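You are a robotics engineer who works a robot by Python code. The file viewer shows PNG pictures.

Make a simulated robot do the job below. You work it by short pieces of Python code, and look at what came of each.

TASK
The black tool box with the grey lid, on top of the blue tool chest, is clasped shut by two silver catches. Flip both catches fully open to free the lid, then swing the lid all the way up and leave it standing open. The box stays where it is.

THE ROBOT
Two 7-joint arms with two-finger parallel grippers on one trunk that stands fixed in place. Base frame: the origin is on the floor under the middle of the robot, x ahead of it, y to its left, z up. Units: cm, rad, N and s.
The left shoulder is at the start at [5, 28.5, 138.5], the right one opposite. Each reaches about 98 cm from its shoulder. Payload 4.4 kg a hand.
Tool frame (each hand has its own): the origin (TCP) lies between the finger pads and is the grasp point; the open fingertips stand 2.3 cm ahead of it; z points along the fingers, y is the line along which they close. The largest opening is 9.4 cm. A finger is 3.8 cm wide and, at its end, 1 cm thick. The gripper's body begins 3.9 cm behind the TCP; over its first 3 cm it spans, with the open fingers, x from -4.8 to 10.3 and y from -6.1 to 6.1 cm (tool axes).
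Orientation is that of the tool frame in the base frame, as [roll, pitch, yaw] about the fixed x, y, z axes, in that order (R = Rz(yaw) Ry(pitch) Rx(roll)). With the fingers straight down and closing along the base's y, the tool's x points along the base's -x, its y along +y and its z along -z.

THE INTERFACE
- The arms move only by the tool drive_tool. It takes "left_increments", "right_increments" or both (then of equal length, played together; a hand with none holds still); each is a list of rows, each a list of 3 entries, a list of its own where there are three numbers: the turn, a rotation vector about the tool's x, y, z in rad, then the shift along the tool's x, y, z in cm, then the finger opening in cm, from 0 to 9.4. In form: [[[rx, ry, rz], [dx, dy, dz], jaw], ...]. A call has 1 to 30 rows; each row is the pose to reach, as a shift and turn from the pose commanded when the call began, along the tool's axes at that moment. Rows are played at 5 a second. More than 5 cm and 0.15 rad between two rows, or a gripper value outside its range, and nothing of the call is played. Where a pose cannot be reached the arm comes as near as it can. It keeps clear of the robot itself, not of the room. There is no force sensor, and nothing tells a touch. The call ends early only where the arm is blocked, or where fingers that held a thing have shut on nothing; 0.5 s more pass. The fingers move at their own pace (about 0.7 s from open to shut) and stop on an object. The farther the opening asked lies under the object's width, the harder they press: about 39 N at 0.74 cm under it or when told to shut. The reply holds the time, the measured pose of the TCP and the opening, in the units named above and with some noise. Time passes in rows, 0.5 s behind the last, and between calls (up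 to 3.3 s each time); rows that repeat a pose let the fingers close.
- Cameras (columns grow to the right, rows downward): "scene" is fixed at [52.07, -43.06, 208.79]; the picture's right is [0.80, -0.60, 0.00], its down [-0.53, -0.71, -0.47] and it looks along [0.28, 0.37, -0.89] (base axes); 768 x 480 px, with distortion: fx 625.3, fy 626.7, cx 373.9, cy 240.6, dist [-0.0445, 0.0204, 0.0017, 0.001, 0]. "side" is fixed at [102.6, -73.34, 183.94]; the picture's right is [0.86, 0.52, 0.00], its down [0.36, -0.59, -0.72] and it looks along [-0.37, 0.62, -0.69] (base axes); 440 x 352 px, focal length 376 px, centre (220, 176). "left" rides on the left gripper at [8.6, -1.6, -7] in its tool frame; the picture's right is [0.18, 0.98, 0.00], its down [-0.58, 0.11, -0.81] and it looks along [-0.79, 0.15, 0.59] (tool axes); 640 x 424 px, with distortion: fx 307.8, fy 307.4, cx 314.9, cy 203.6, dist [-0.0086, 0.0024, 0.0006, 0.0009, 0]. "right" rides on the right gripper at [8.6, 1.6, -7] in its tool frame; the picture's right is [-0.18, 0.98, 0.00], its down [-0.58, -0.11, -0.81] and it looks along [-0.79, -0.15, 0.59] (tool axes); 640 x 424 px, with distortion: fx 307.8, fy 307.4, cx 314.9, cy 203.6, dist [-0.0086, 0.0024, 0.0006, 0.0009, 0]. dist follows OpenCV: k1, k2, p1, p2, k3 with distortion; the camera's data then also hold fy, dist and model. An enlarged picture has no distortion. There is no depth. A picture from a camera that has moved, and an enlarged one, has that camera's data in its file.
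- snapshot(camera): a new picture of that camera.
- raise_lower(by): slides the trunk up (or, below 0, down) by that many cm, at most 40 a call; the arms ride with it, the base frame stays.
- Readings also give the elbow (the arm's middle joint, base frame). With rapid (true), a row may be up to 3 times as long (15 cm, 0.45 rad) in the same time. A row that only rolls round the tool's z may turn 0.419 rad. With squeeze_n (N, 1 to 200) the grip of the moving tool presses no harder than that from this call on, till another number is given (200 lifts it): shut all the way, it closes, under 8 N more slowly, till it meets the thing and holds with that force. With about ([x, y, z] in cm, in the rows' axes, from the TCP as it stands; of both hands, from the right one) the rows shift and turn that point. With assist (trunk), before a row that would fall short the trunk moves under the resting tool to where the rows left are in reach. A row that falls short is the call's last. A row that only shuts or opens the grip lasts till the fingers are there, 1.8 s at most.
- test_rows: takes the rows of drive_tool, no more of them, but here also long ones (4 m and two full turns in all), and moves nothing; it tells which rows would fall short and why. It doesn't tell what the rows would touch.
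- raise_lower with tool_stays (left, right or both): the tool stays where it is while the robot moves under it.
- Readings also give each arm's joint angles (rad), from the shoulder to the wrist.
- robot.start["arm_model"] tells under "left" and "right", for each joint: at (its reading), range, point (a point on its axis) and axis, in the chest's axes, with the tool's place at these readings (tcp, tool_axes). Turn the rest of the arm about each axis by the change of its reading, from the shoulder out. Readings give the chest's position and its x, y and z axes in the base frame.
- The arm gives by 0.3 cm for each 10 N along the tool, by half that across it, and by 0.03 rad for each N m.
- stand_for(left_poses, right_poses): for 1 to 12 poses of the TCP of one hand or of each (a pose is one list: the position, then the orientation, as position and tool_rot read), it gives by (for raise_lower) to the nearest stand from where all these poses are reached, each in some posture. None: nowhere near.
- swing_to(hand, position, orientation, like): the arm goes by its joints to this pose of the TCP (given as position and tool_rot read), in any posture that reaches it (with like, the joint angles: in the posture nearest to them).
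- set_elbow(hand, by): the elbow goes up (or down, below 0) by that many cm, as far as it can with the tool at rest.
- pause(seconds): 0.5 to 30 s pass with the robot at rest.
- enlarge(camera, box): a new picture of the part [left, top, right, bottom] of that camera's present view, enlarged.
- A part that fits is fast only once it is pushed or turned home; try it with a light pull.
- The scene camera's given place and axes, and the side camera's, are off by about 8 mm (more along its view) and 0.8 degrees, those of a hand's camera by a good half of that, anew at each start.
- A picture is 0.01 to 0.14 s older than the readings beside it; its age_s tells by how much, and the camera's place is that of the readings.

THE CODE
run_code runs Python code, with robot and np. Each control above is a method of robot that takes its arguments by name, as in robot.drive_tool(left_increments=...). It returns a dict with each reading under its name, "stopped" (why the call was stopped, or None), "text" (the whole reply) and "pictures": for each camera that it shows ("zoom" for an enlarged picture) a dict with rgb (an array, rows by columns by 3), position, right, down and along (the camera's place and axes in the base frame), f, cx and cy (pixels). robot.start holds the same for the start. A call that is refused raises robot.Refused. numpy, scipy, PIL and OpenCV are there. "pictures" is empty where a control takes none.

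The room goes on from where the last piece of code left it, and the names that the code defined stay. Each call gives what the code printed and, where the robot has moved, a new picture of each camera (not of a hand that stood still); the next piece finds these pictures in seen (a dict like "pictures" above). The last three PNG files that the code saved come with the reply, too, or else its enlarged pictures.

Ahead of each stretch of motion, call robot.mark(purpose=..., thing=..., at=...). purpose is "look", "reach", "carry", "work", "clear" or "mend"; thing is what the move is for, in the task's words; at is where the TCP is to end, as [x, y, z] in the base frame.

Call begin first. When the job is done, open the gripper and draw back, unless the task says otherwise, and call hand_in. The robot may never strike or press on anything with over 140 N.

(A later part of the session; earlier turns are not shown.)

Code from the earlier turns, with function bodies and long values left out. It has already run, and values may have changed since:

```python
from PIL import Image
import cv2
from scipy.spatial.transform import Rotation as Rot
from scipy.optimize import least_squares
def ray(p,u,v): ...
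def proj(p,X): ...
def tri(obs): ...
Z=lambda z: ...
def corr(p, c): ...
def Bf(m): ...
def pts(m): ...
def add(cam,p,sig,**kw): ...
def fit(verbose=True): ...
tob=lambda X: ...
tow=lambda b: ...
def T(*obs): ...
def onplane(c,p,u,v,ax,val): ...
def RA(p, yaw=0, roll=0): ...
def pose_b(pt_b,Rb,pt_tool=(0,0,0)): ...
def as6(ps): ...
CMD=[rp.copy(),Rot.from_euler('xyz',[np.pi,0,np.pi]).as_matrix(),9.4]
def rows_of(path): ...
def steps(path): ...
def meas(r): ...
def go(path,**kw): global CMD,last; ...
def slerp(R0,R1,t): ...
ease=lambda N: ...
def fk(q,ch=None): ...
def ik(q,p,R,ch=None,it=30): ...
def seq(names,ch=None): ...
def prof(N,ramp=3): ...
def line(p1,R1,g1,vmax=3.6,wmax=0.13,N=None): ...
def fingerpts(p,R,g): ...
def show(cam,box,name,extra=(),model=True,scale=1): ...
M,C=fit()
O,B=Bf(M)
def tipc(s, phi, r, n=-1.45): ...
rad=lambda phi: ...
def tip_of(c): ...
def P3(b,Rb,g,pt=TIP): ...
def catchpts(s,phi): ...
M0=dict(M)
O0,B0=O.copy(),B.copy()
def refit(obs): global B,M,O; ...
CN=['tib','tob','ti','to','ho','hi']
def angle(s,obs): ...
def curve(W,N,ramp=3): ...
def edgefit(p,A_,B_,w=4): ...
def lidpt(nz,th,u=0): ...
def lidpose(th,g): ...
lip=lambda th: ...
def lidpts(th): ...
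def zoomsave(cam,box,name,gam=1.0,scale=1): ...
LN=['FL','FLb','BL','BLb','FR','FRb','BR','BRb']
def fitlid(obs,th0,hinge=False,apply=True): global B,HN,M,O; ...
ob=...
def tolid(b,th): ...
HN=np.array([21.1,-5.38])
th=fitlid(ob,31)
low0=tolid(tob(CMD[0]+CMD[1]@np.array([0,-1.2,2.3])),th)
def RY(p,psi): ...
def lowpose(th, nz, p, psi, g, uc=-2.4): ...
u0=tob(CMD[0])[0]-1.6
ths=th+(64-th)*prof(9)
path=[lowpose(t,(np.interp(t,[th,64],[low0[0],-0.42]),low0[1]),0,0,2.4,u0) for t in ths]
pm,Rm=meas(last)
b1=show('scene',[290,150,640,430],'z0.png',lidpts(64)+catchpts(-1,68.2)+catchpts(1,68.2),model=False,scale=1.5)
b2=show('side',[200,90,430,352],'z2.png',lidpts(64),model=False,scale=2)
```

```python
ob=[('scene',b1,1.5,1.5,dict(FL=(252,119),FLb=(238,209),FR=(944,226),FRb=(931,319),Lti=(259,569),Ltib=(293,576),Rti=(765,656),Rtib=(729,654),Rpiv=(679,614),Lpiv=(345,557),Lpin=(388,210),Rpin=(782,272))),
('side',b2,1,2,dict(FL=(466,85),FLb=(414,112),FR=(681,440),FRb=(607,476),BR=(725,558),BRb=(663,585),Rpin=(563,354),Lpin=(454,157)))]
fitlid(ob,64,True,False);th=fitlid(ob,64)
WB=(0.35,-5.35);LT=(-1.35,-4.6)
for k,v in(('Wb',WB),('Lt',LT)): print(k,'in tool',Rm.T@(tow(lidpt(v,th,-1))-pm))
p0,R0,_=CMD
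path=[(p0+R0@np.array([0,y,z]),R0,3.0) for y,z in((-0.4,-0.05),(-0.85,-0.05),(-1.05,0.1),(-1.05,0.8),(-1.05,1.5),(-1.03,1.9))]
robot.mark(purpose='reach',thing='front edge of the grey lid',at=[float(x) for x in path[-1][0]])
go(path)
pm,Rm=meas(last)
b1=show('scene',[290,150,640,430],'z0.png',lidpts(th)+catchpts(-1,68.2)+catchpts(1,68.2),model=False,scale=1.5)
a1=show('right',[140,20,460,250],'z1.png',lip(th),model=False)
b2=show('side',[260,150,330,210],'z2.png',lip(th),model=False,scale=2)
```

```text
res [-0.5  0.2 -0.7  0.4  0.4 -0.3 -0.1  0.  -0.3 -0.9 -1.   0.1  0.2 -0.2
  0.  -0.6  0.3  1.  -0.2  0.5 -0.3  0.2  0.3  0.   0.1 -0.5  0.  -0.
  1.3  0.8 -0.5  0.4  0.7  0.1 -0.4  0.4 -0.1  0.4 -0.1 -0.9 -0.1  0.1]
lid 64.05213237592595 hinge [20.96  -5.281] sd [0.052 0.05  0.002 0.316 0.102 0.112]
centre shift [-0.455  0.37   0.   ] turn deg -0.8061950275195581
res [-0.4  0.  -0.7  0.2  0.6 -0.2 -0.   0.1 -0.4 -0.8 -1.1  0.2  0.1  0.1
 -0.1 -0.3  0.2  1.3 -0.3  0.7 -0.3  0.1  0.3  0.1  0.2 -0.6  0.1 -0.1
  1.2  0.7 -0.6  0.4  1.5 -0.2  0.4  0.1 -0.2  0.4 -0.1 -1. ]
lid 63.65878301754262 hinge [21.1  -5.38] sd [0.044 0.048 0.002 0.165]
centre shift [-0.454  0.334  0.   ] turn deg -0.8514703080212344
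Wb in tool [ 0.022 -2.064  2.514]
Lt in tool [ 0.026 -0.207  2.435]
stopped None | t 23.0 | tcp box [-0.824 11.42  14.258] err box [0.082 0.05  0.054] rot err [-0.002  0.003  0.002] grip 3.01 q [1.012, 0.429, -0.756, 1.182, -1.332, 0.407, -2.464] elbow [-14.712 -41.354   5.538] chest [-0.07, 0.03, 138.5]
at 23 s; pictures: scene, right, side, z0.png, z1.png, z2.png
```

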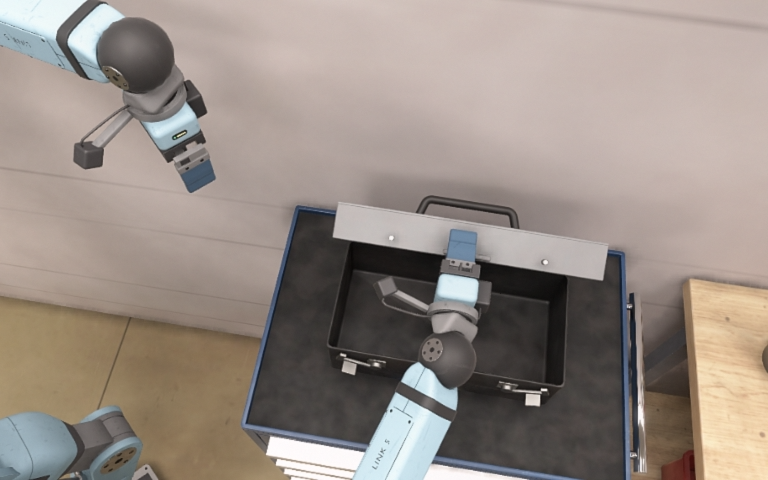

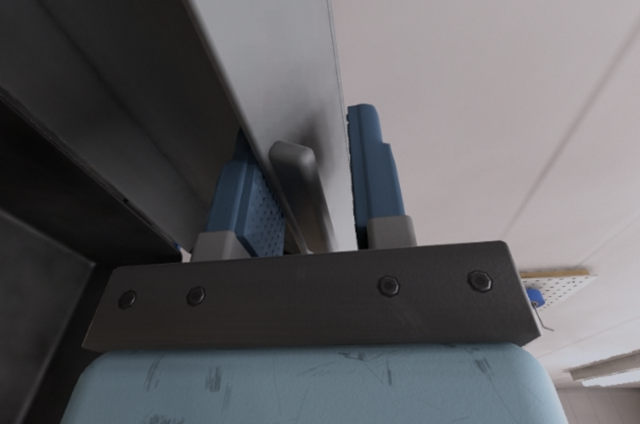

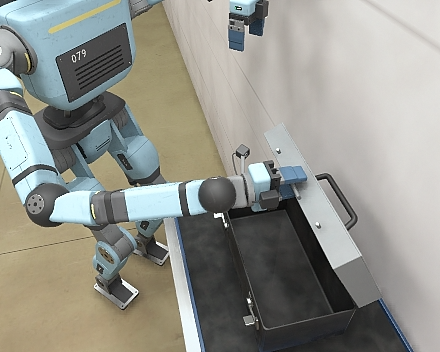

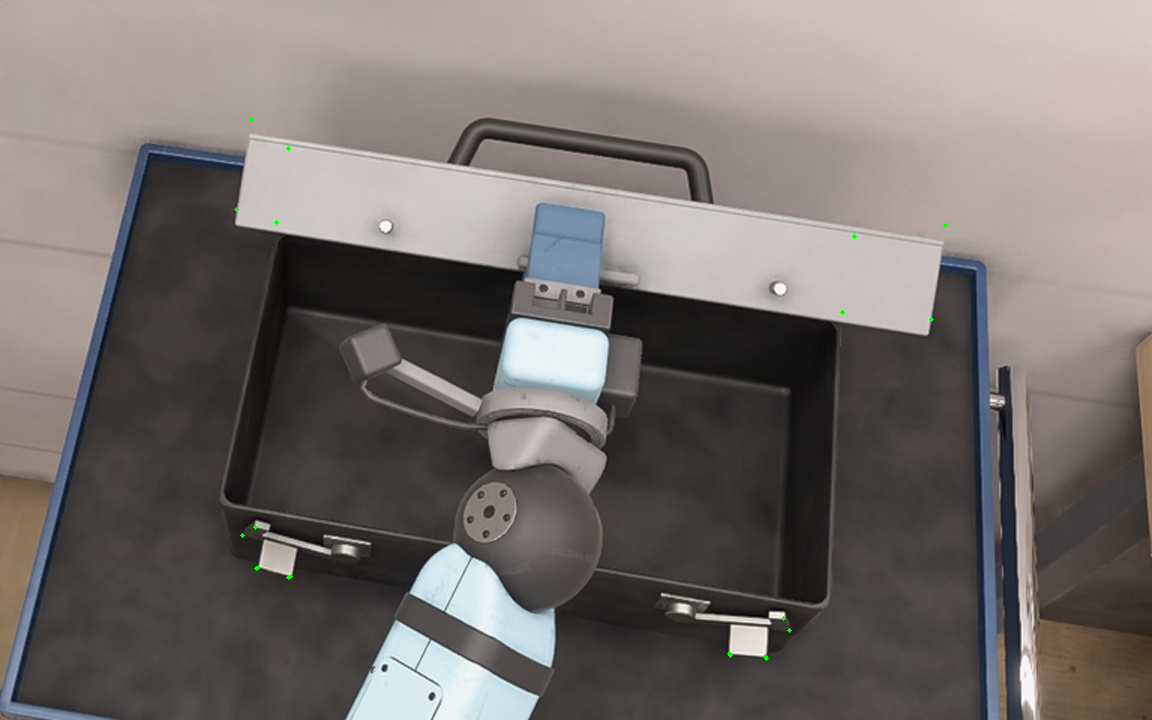

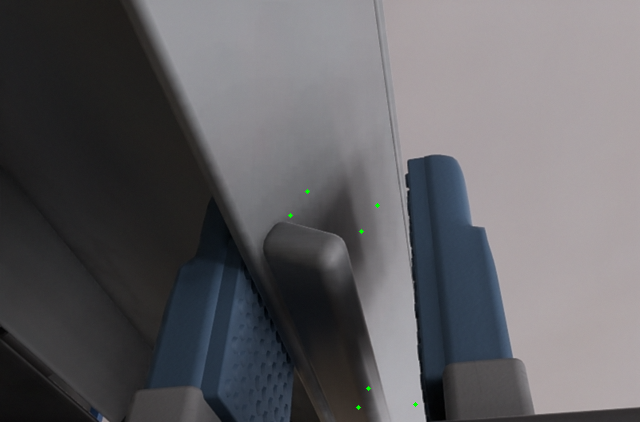

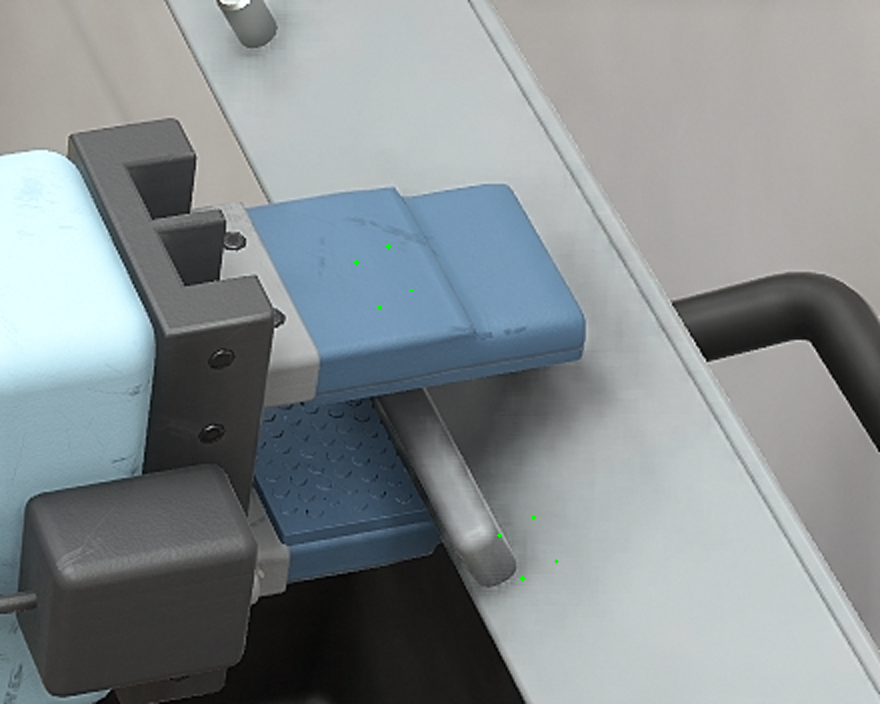

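```python
HN=np.array([21.0,-5.3])
ob=[('scene',b1,1.5,1.5,dict(FL=(249,135),FLb=(235,225),FR=(943,242),FRb=(928,335),Lti=(259,569),Ltib=(293,576),Rti=(765,656),Rtib=(729,654),Rpiv=(679,614),Lpiv=(345,557),Lpin=(386,226),Rpin=(780,289)))]
th=fitlid(ob,62)
for k,v in(('Wb',WB),('Lt',LT)): print(k,'in tool',Rm.T@(tow(lidpt(v,th,-1))-pm))
p0,R0,_=CMD
path=[(p0+R0@np.array([0,y,0]),R0,0.0) for y in(-0.2,-0.4,-0.45)]
robot.mark(purpose='reach',thing='front edge of the grey lid',at=[float(x) for x in path[-1][0]])
go(path,squeeze_n=9)
pm,Rm=meas(last)
b1=show('scene',[290,150,640,430],'z0.png',lidpts(th)+catchpts(-1,68.2)+catchpts(1,68.2),model=False,scale=1.5)
a1=show('right',[140,20,460,250],'z1.png',lip(th),model=False)
b2=show('side',[260,150,330,210],'z2.png',lip(th),model=False,scale=2)
```

```text
res [-0.3 -0.3 -0.3  0.   0.5 -0.3  0.3 -0.  -0.1 -0.9 -0.9  0.   0.4 -0.2
  0.2 -0.6  0.4  1.  -0.1  0.5 -0.4  0.5  0.2  0.1]
lid 61.4593777755061 hinge [21.  -5.3] sd [0.054 0.051 0.002 0.2  ]
centre shift [-0.432  0.374  0.   ] turn deg -0.8188226192158155
Wb in tool [ 0.154 -1.441 -0.292]
Lt in tool [ 0.158  0.411 -0.442]
stopped None | t 24.1 | tcp box [-1.009 11.497 13.618] err box [-0.082  0.168 -0.136] rot err [-0.003  0.003  0.001] grip 2.1 q [1.002, 0.422, -0.745, 1.176, -1.325, 0.408, -2.487] elbow [-15.331 -41.198   5.108] chest [-0.06, 0.03, 138.58]
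at 24 s; pictures: scene, right, side, z0.png, z1.png, z2.png
```

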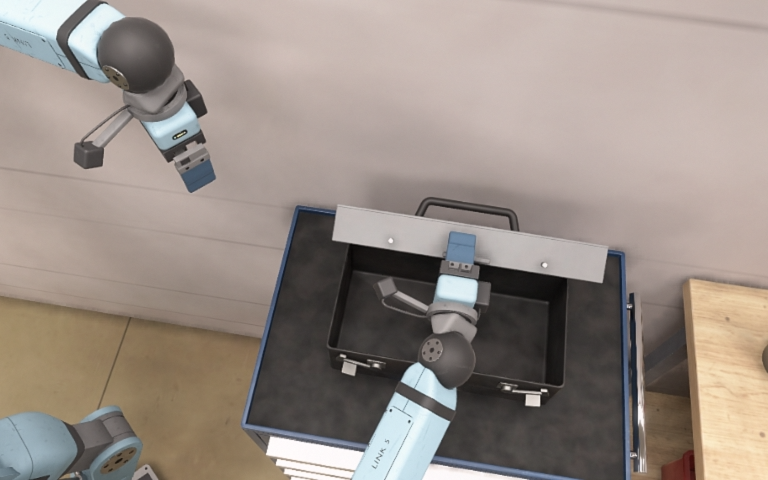

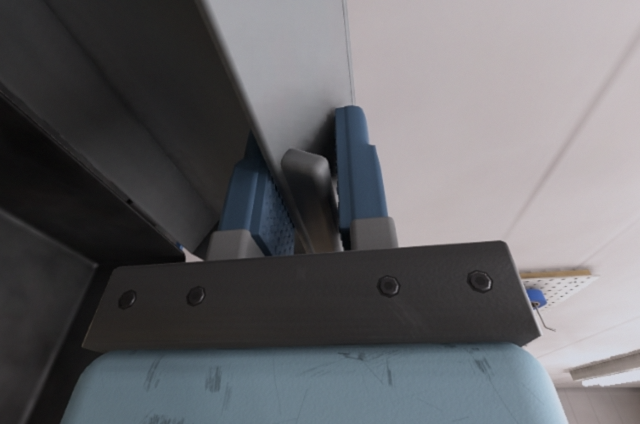

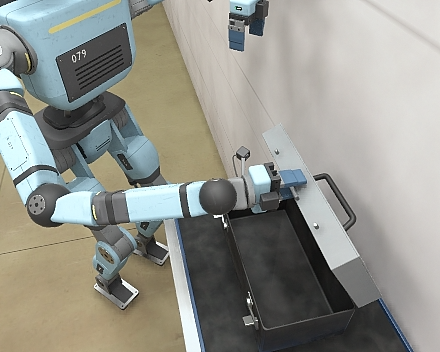

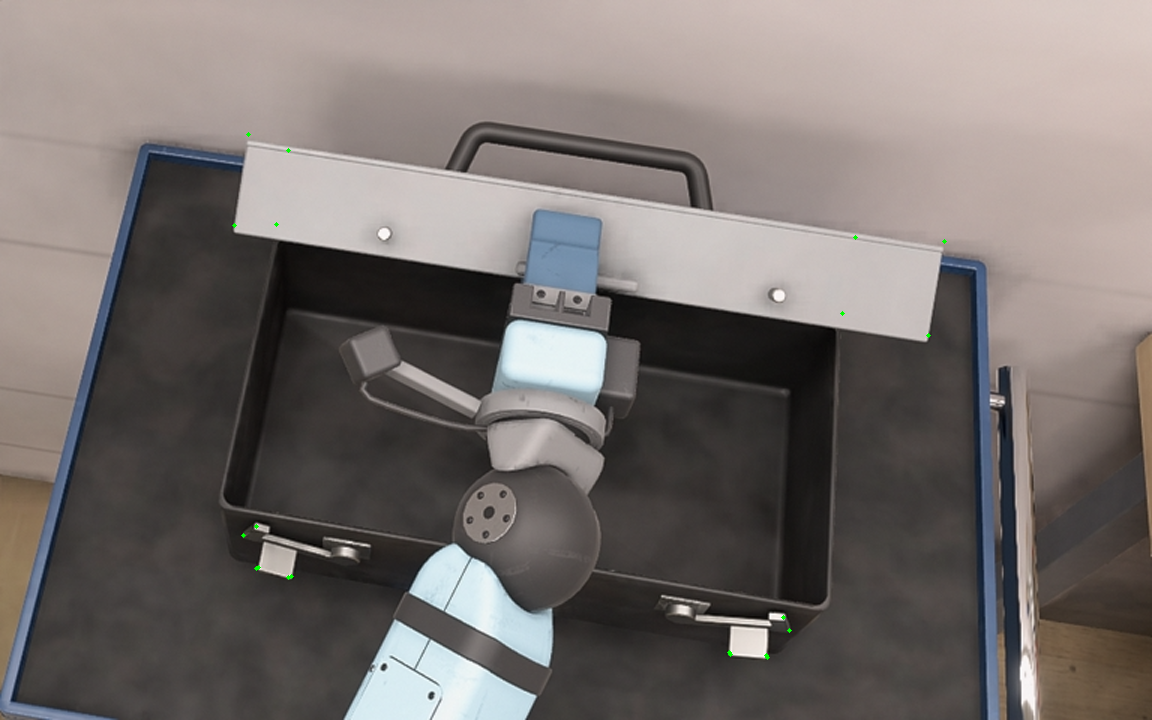

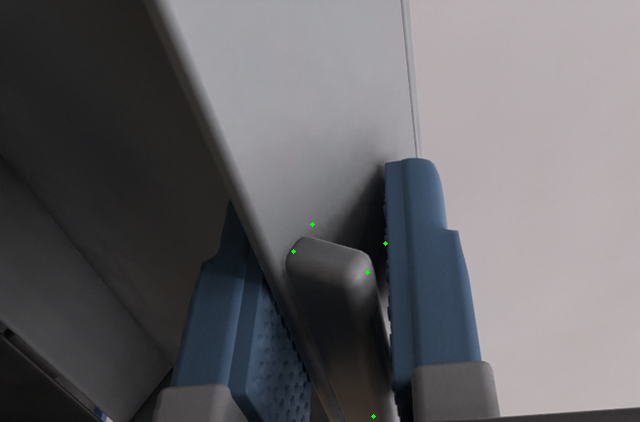

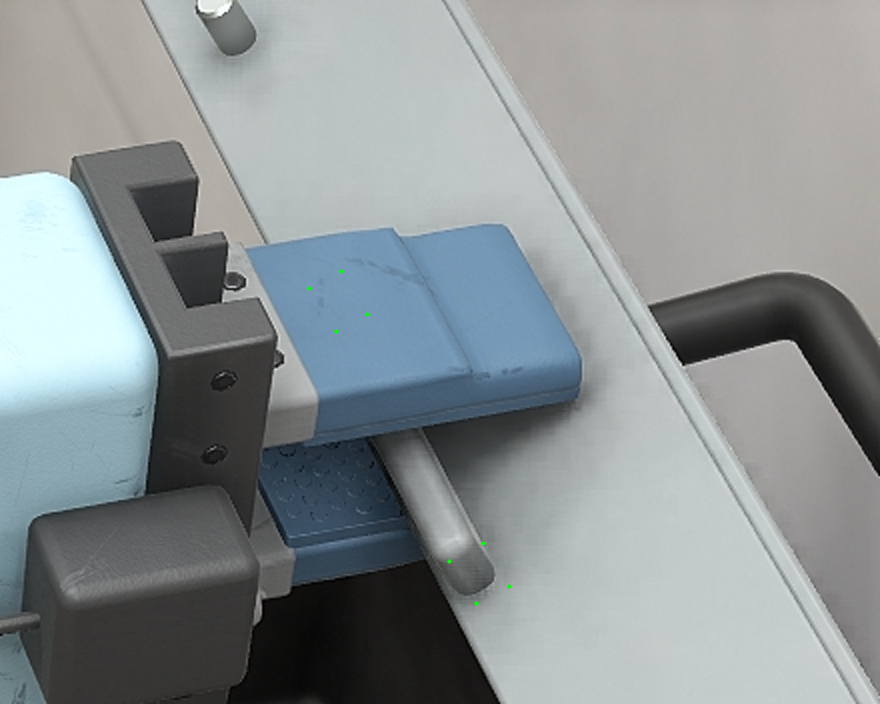

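```python
ob=[('scene',b1,1.5,1.5,dict(FL=(248,142),FLb=(234,232),FR=(942,248),FRb=(927,341),Lti=(259,569),Ltib=(293,576),Rti=(765,656),Rtib=(729,654),Rpiv=(679,615),Lpiv=(345,558),Lpin=(384,233),Rpin=(778,296)))]
th=fitlid(ob,61)
for k,v in(('Wb',WB),('Lt',LT)): print(k,'in tool',Rm.T@(tow(lidpt(v,th,-1))-pm))
GP=np.array([0,0,-0.75])
gm=tolid(tob(pm+Rm@GP),th);gb=tob(CMD[0]+CMD[1]@GP);gc=tolid(gb,th);print(gm,gc,gb)
th1=th
def hold(t,g=0.0):
    nz=(np.interp(t,[th1,70],[gc[0],-0.56]),gc[1])
    return P3(lidpt(nz,t,gb[0]),RY(np.interp(t,[68,95,110],[0,11,22]),np.interp(t,[68,105],[0,15])),g,GP)
path=[hold(t) for t in th+(95-th)*prof(11)]
ext=[hold(t) for t in(100,105,108,110)]
print(steps(path),robot.test_rows(right_increments=rows_of(path+ext))['text'],[round(np.linalg.norm(p-16.2*R[:,2]-[5,-28.5,138.5]),1) for p,R,g in ext])
if 'every row' in robot.test_rows(right_increments=rows_of(path))['text']:
    robot.mark(purpose='work',thing='grey lid',at=[float(x) for x in path[-1][0]])
    go(path)
    pm,Rm=meas(last)
    b1=show('scene',[290,100,640,430],'z0.png',lidpts(95)+catchpts(-1,68.2)+catchpts(1,68.2),model=False,scale=1.5)
    a1=show('right',[140,20,460,250],'z1.png',lip(95),model=False)
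    b2=show('side',[200,90,440,352],'z2.png',lidpts(95)+catchpts(1,68.2),model=False,scale=2)
```

```text
res [-0.5 -0.5 -0.4 -0.1  0.5 -0.2  0.2  0.1 -0.2 -0.7 -0.9  0.3  0.4 -0.2
  0.2 -0.5  0.4  0.6 -0.1  0.2 -0.2  0.5  0.5  0. ]
lid 60.47541787666405 hinge [21.  -5.3] sd [0.054 0.051 0.002 0.2  ]
centre shift [-0.445  0.354  0.   ] turn deg -0.7568997187095916
Wb in tool [ 0.005 -0.972 -0.741]
Lt in tool [ 0.007  0.877 -0.921]
[-0.501 -4.881] [-0.704 -4.959] [-0.914 10.601 13.754]
(np.float64(1.5427359636755267), 0.04122832422181243) right hand would fall short: row 15 (row 15: the arm is stretched; short by 0.5 cm and 0.017 rad; no clear posture reaches the last pose from here; with assist the robot looks for a place from which the rows are in reach) [np.float64(79.3), np.float64(80.8), np.float64(81.9), np.float64(82.6)]
stopped None | t 26.6 | tcp box [-0.816 23.919 15.868] err box [-0.045 -0.023 -0.14 ] rot err [-0.     0.003  0.001] grip 1.85 q [1.323, 0.183, -1.07, 0.74, -1.71, 0.316, -1.972] elbow [-17.406 -28.973  15.378] chest [-0.06, -0.01, 138.58]
at 27 s; pictures: scene, right, side, z0.png, z1.png, z2.png
```

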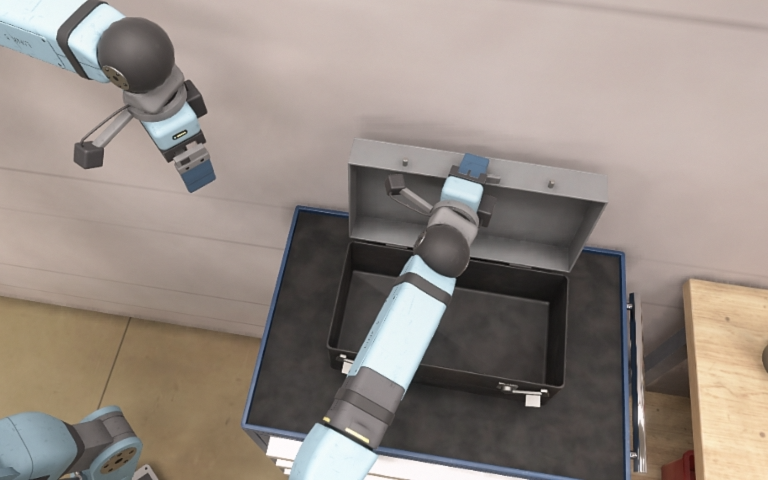

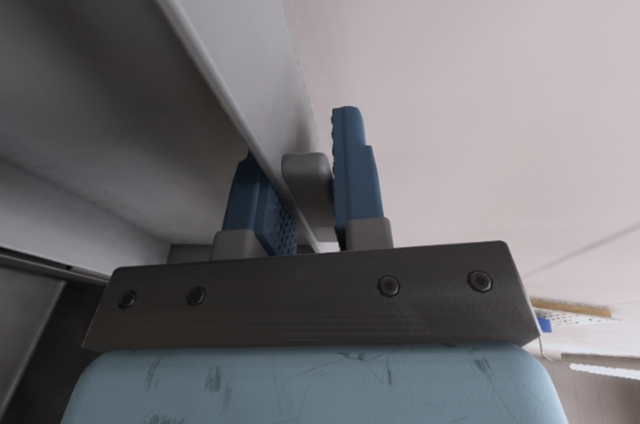

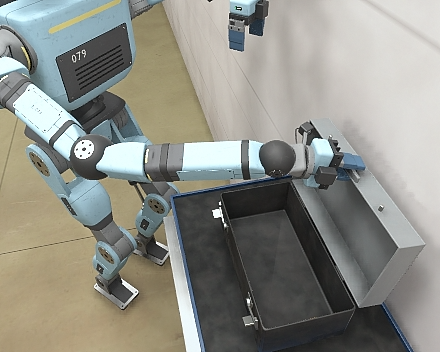

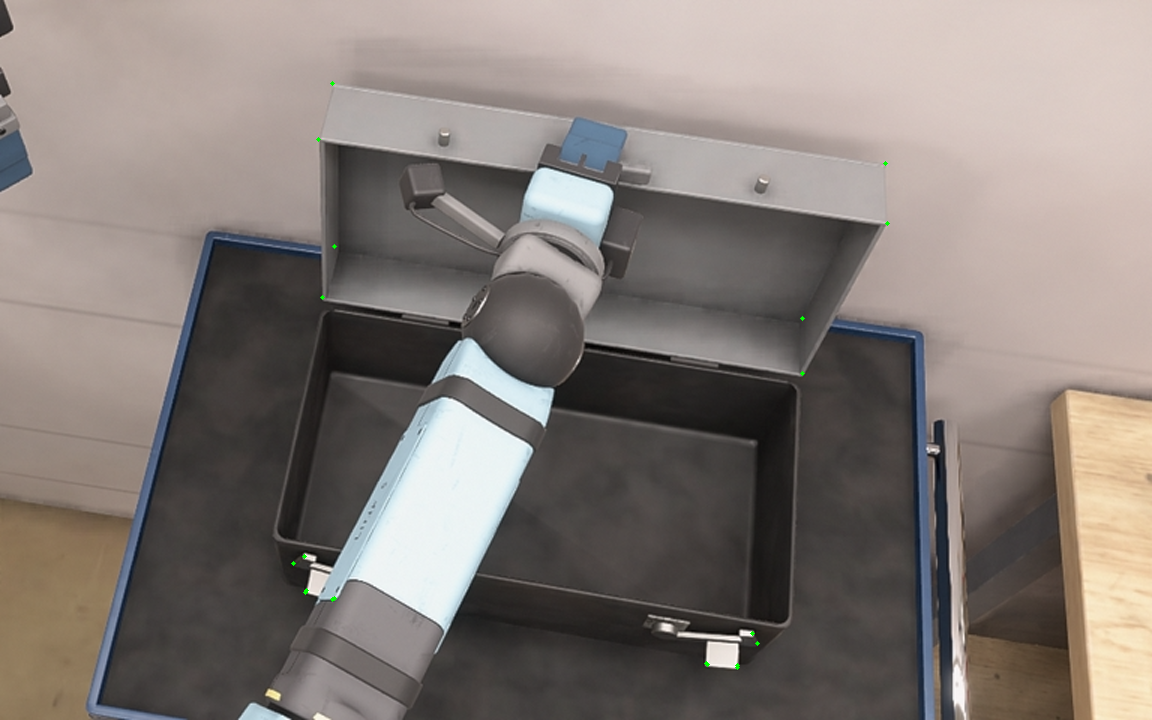

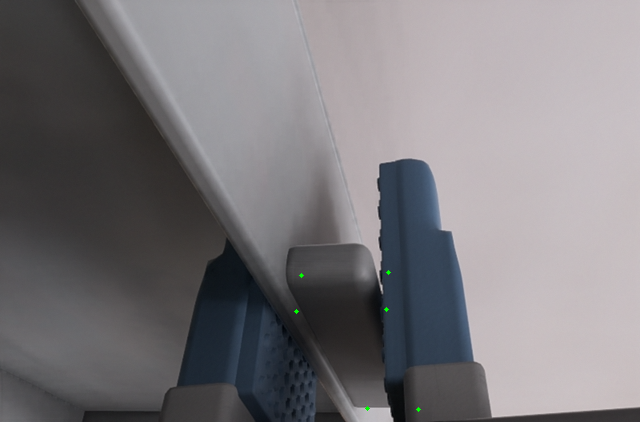

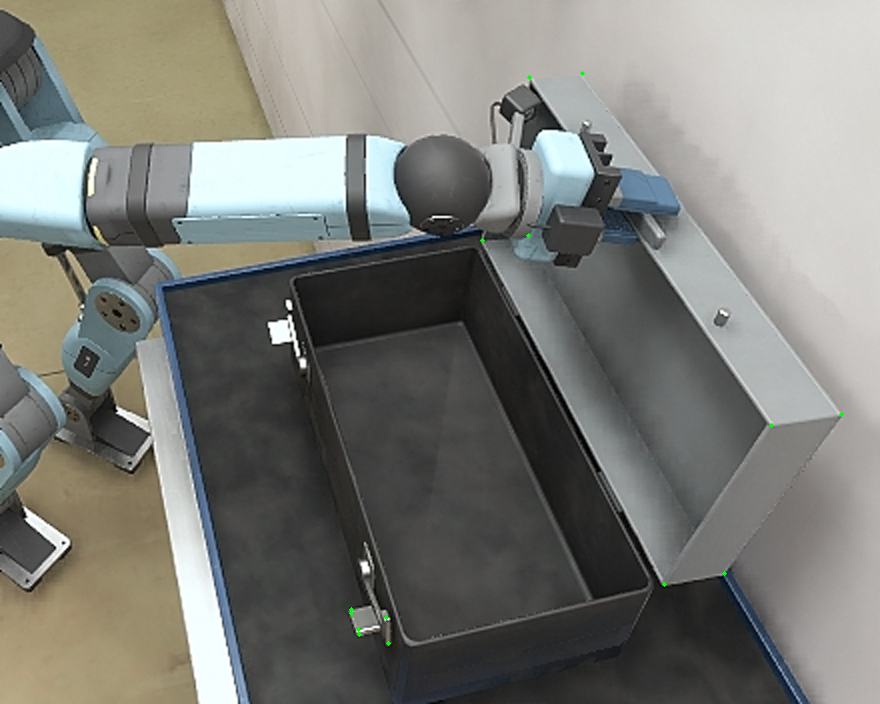

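```python
def watch():
    return [Z(robot.enlarge(camera='side',box=[230,285,290,335])),Z(robot.enlarge(camera='scene',box=[485,365,575,420]))]
def flow(a,b):
    out=[]
    for p,q in zip(a,b):
        g0,g1=[cv2.GaussianBlur(cv2.cvtColor(x['rgb'],cv2.COLOR_RGB2GRAY),(0,0),1.5) for x in(p,q)]
        c=cv2.goodFeaturesToTrack(g0,15,0.05,10);d,st,_=cv2.calcOpticalFlowPyrLK(g0,g1,c,None,winSize=(31,31),maxLevel=4)
        out.append(np.median((d-c)[st[:,0]==1,0],0))
    X=catchpts(1,68.2)[2];J=np.vstack([np.array([proj(corr(p,C[c]),X+B[:,i])[0]-proj(corr(p,C[c]),X)[0] for i in range(3)]).T for p,c in zip(a,['side','scene'])])
    print('pixel shift',out,'front of box moved (u,n,z)',np.linalg.lstsq(J,np.concatenate(out),rcond=None)[0])
w0=watch()
path=[hold(t) for t in(96.3,98.2,99.7,100.3)]
robot.mark(purpose='work',thing='grey lid',at=[float(x) for x in path[-1][0]])
go(path)
flow(w0,watch())
pm,Rm=meas(last)
b1=show('scene',[290,100,640,430],'z0.png',lidpts(100.3)+catchpts(1,68.2),model=False,scale=1.5)
b2=show('side',[200,90,440,352],'z2.png',lidpts(100.3)+catchpts(1,68.2),model=False,scale=2)
```

```text
stopped None | t 27.8 | tcp box [-0.77  25.921 15.368] err box [-0.026  0.025 -0.296] rot err [-0.001  0.003  0.001] grip 1.85 q [1.37, 0.108, -1.107, 0.613, -1.763, 0.344, -1.923] elbow [-18.935 -26.6    17.448] chest [-0.04, -0.02, 138.58]
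pixel shift [array([-0.131, -0.305], dtype=float32), array([-0.499, -0.02 ], dtype=float32)] front of box moved (u,n,z) [-0.01  -0.001  0.001]
at 28 s; pictures: scene, right, side, z0.png, z2.png
```

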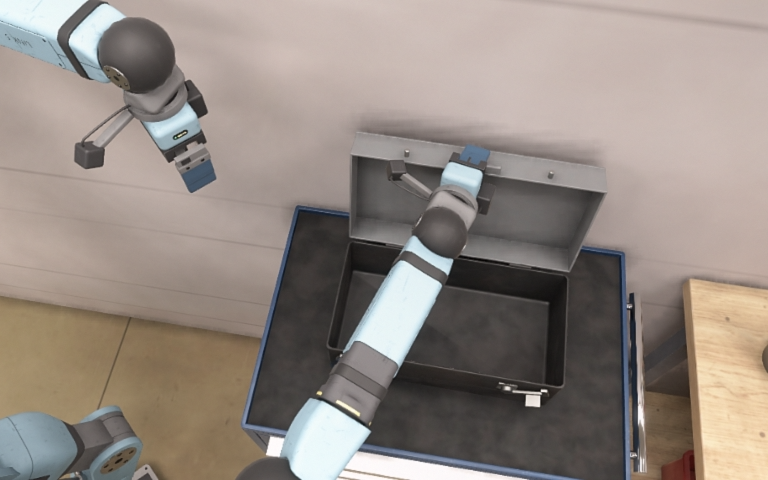

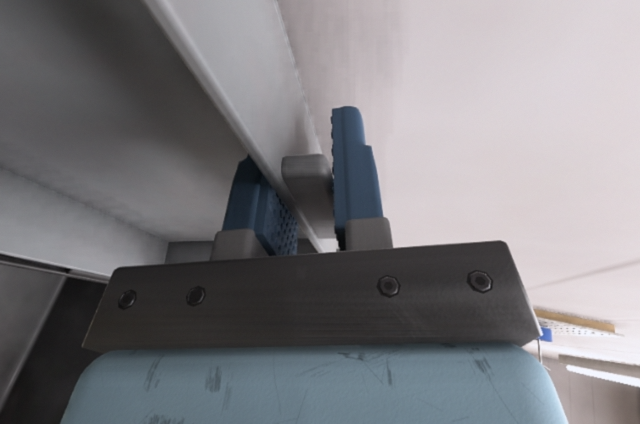

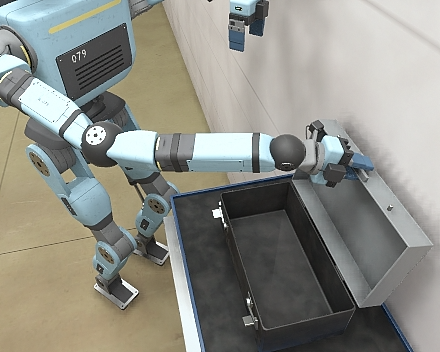

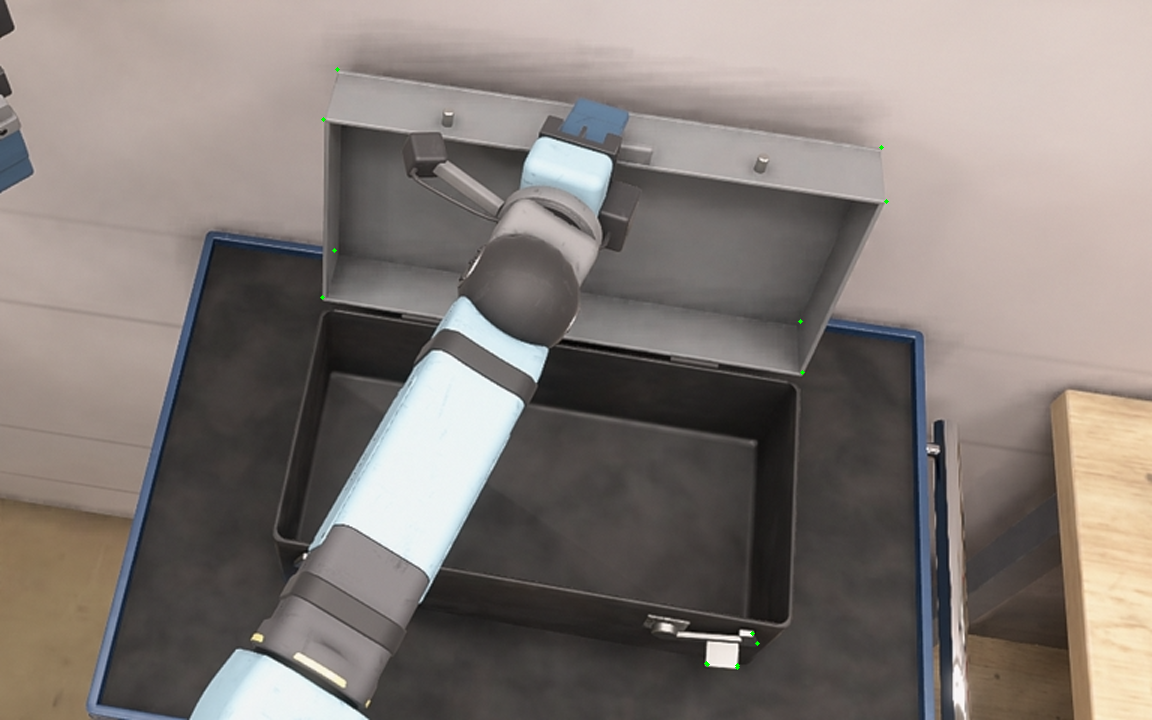

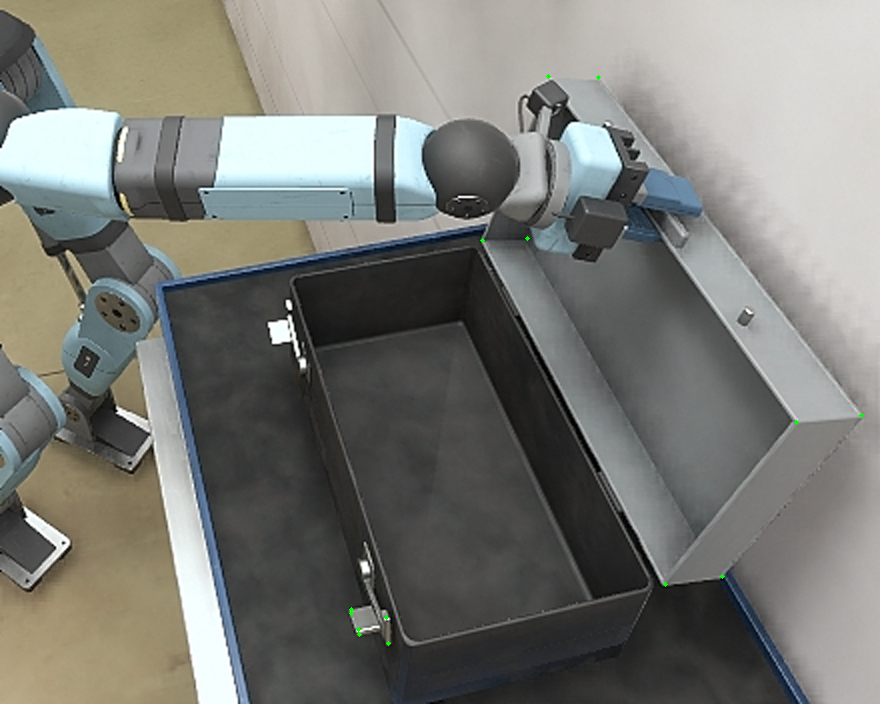

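```python
def hold2(t,dn,g=0.0):
    return P3(lidpt((-0.56+dn,gc[1]),t,gb[0]),RY(np.interp(t,[68,95,110],[0,11,22]),np.interp(t,[68,105,110],[0,15,18])),g,GP)
path=[hold2(t,d) for t,d in((101.3,0.12),(102.8,0.2),(104,0.22),(104.7,0.22))]
t=robot.test_rows(right_increments=rows_of(path))['text'];print(t)
if 'every row' in t:
    robot.mark(purpose='work',thing='grey lid',at=[float(x) for x in path[-1][0]])
    go(path)
    flow(w0,watch())
    pm,Rm=meas(last)
    b1=show('scene',[290,100,640,430],'z0.png',lidpts(104.7)+catchpts(1,68.2),model=False,scale=1.5)
    b2=show('side',[200,90,440,352],'z1.png',lidpts(104.7)+catchpts(1,68.2),model=False,scale=2)
    b3=show('left',[60,0,460,270],'z2.png',lidpts(104.7),model=False,scale=1.5)
```

```text
every row is in reach
stopped None | t 29.0 | tcp box [-0.798 27.229 15.148] err box [-0.076 -0.205  0.118] rot err [-0.005  0.004  0.003] grip 1.83 q [1.405, 0.035, -1.117, 0.48, -1.758, 0.368, -1.953] elbow [-21.285 -24.254  18.588] chest [0.09, -0.06, 138.52]
pixel shift [array([ 1.17 , -2.003], dtype=float32), array([ 0.436, -2.98 ], dtype=float32)] front of box moved (u,n,z) [-0.014  0.036  0.086]
at 29 s; pictures: scene, right, side, z0.png, z1.png, z2.png
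```

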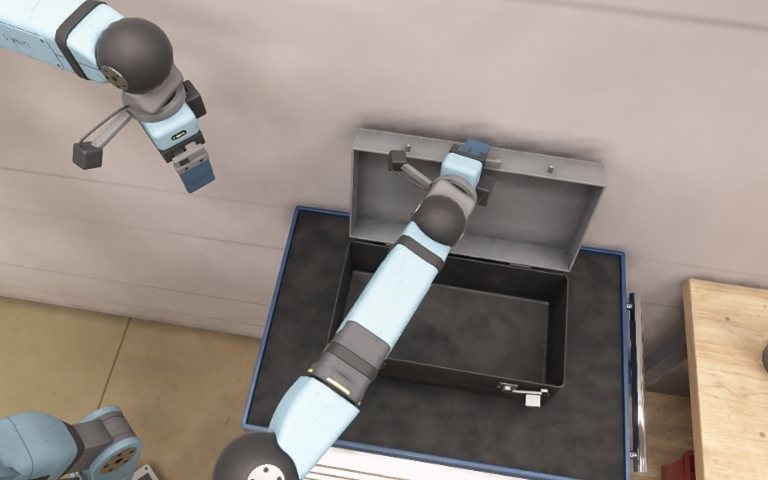

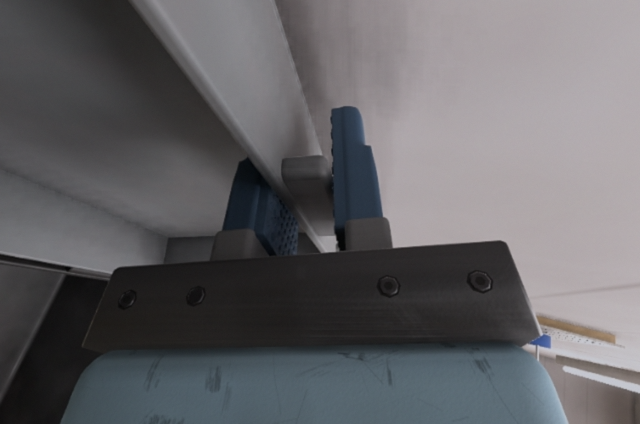

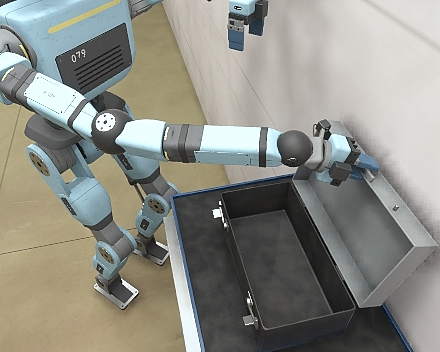

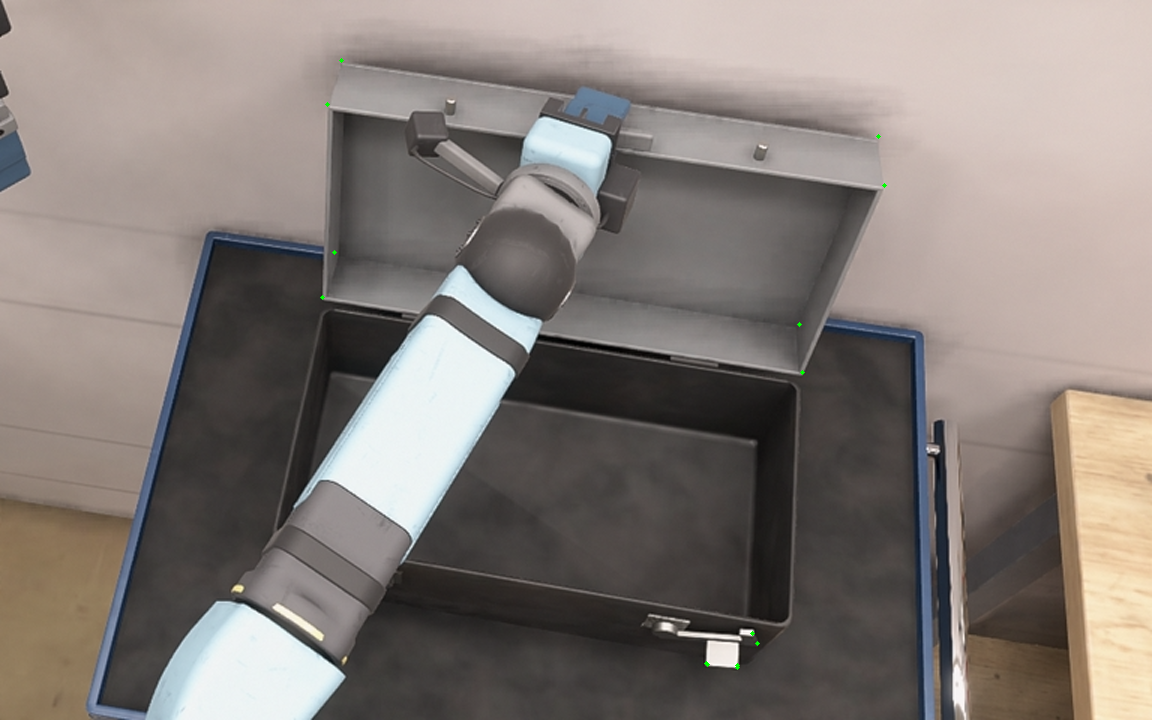

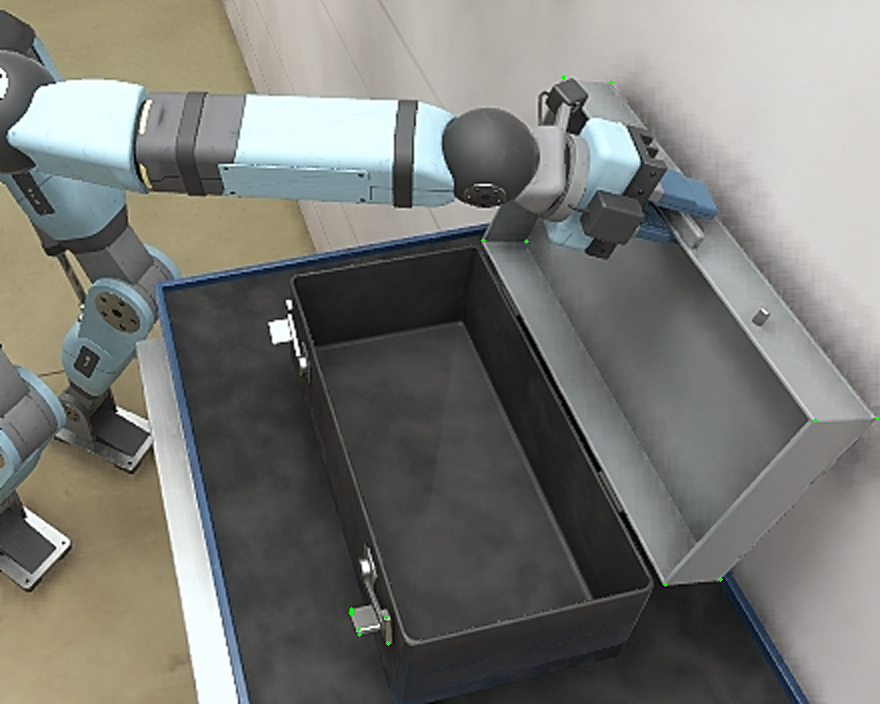

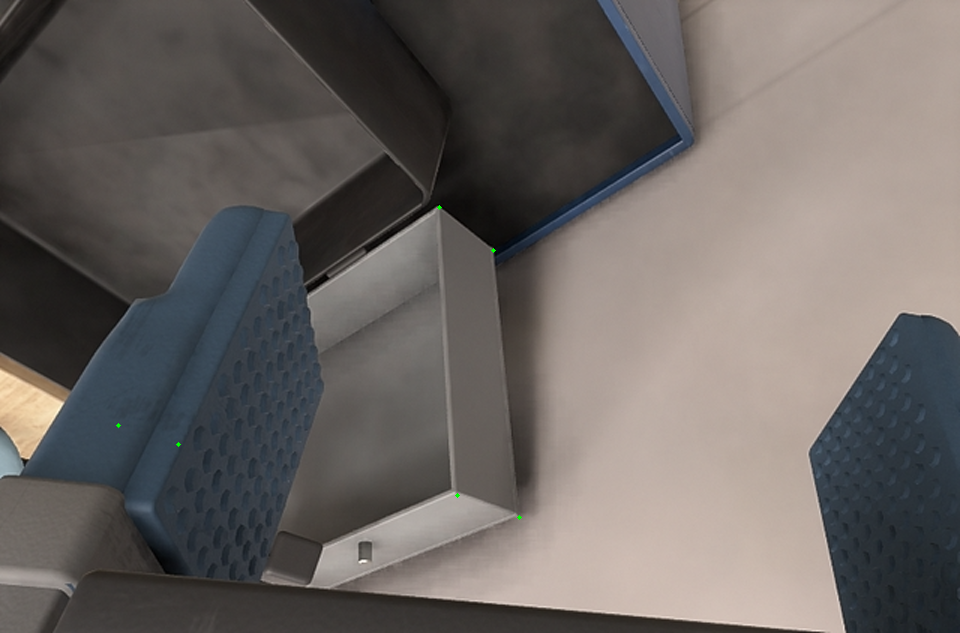

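```python
p0,R0,_=CMD
path=[(p0,R0,4.0),(p0-0.15*R0[:,2],R0,4.0)]
for s_ in prof(10):
    d=0.15+24*s_
    path.append((p0-d*R0[:,2],R0,4.0 if d<7 else 9.4))
t=robot.test_rows(right_increments=rows_of(path))['text'];print(t,steps(path),tob(path[-1][0]))
if 'every row' in t:
    robot.mark(purpose='clear',thing='grey lid',at=[float(x) for x in path[-1][0]])
    go(path)
    flow(w0,watch())
    b1=show('scene',[290,100,640,430],'z0.png',lidpts(103.6)+catchpts(1,68.2)+catchpts(-1,68.2),model=False,scale=1.5)
    b2=show('side',[200,90,440,352],'z1.png',lidpts(103.6)+catchpts(1,68.2)+catchpts(-1,68.2),model=False,scale=2)
    c3=show('side',[190,190,245,234],'z2.png',catchpts(-1,69),model=False)
```

```text
every row is in reach (np.float64(3.243243243243254), 0.0) [-6.922  5.25  22.286]
stopped None | t 32.3 | tcp box [-6.958  5.364 22.288] err box [-0.036  0.114  0.002] rot err [-0.006 -0.005  0.001] grip 9.38 q [1.283, 0.674, -1.105, 1.632, -2.367, 0.7, -1.072] elbow [ -9.29  -48.045  16.048] chest [0.13, -0.06, 138.51]
pixel shift [array([-0.51 , -0.426], dtype=float32), array([-0.759,  0.421], dtype=float32)] front of box moved (u,n,z) [-0.015 -0.012  0.003]
at 32 s; pictures: scene, right, side, z0.png, z1.png, z2.png
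```

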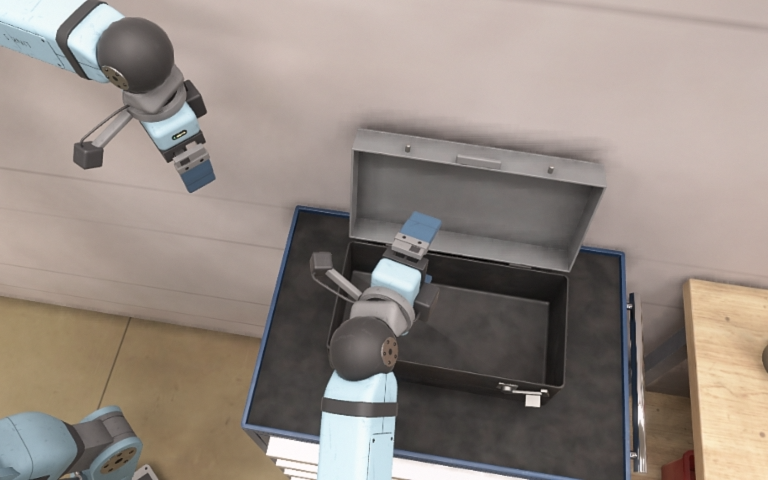

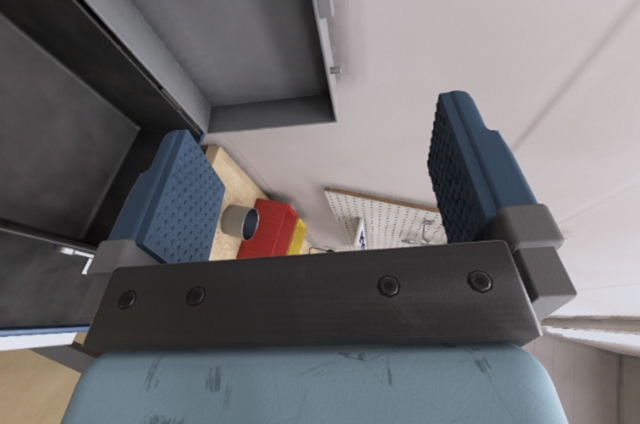

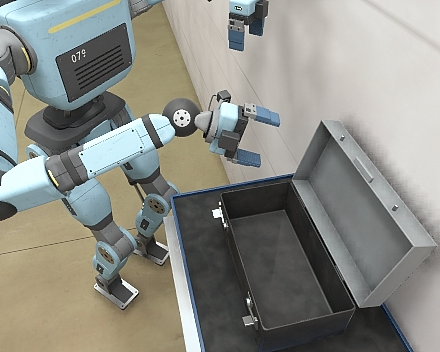

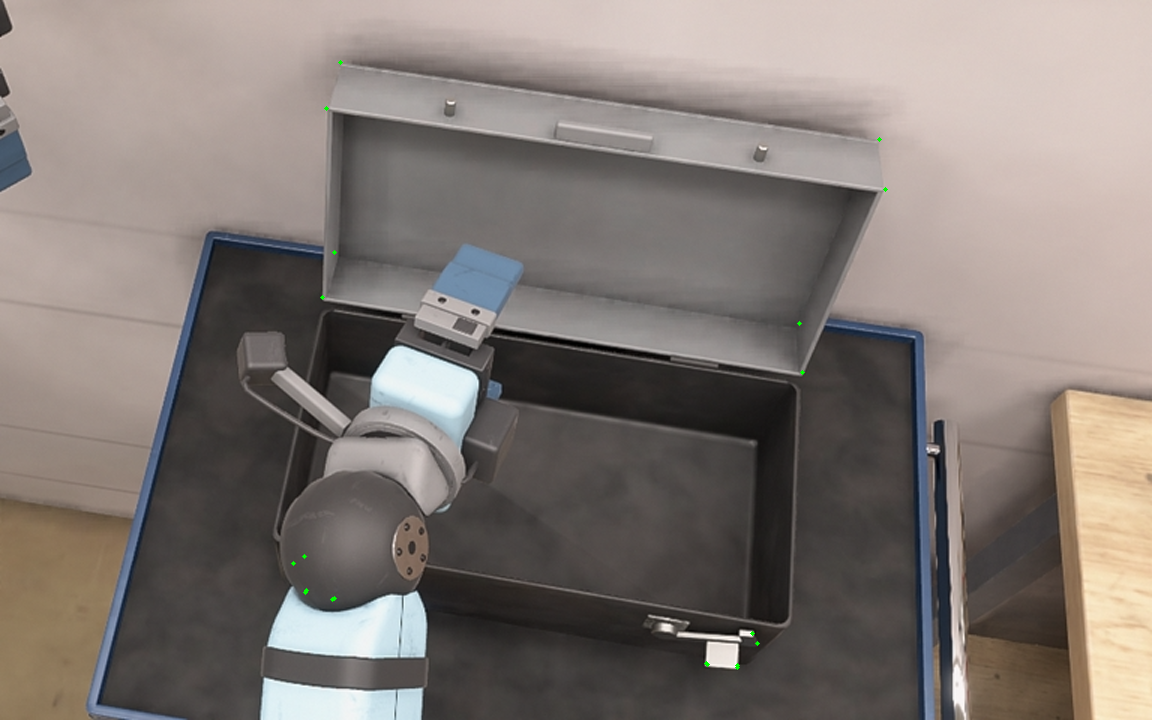

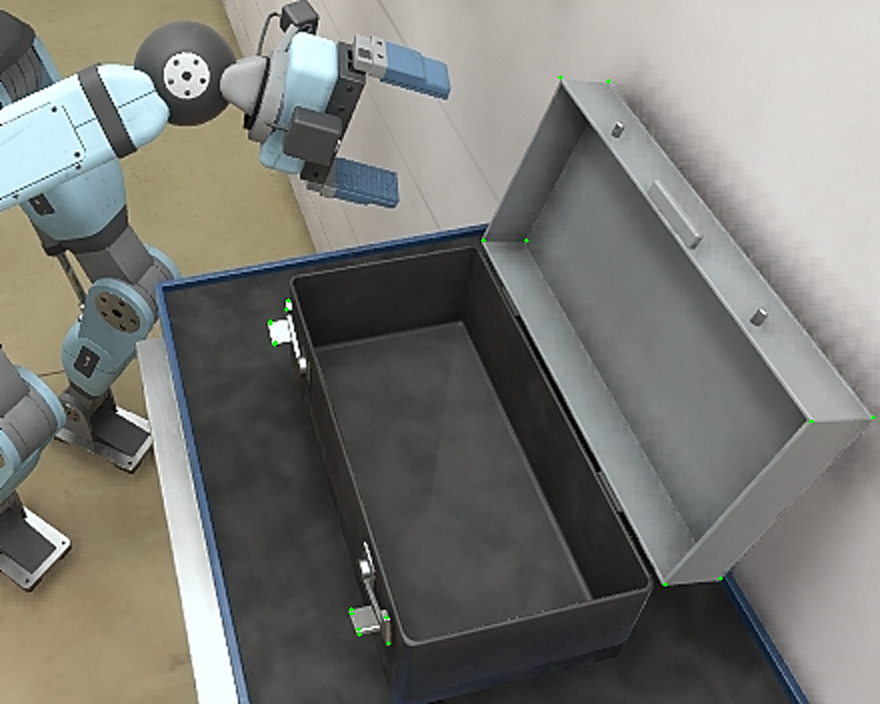

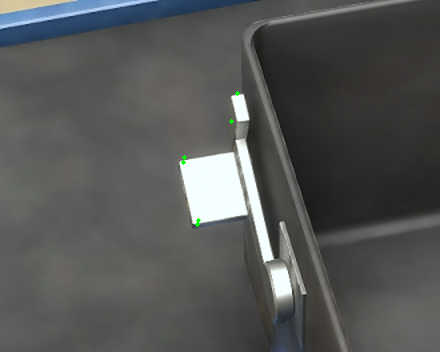

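Request:
hand_in()

```text
Handed in.
```

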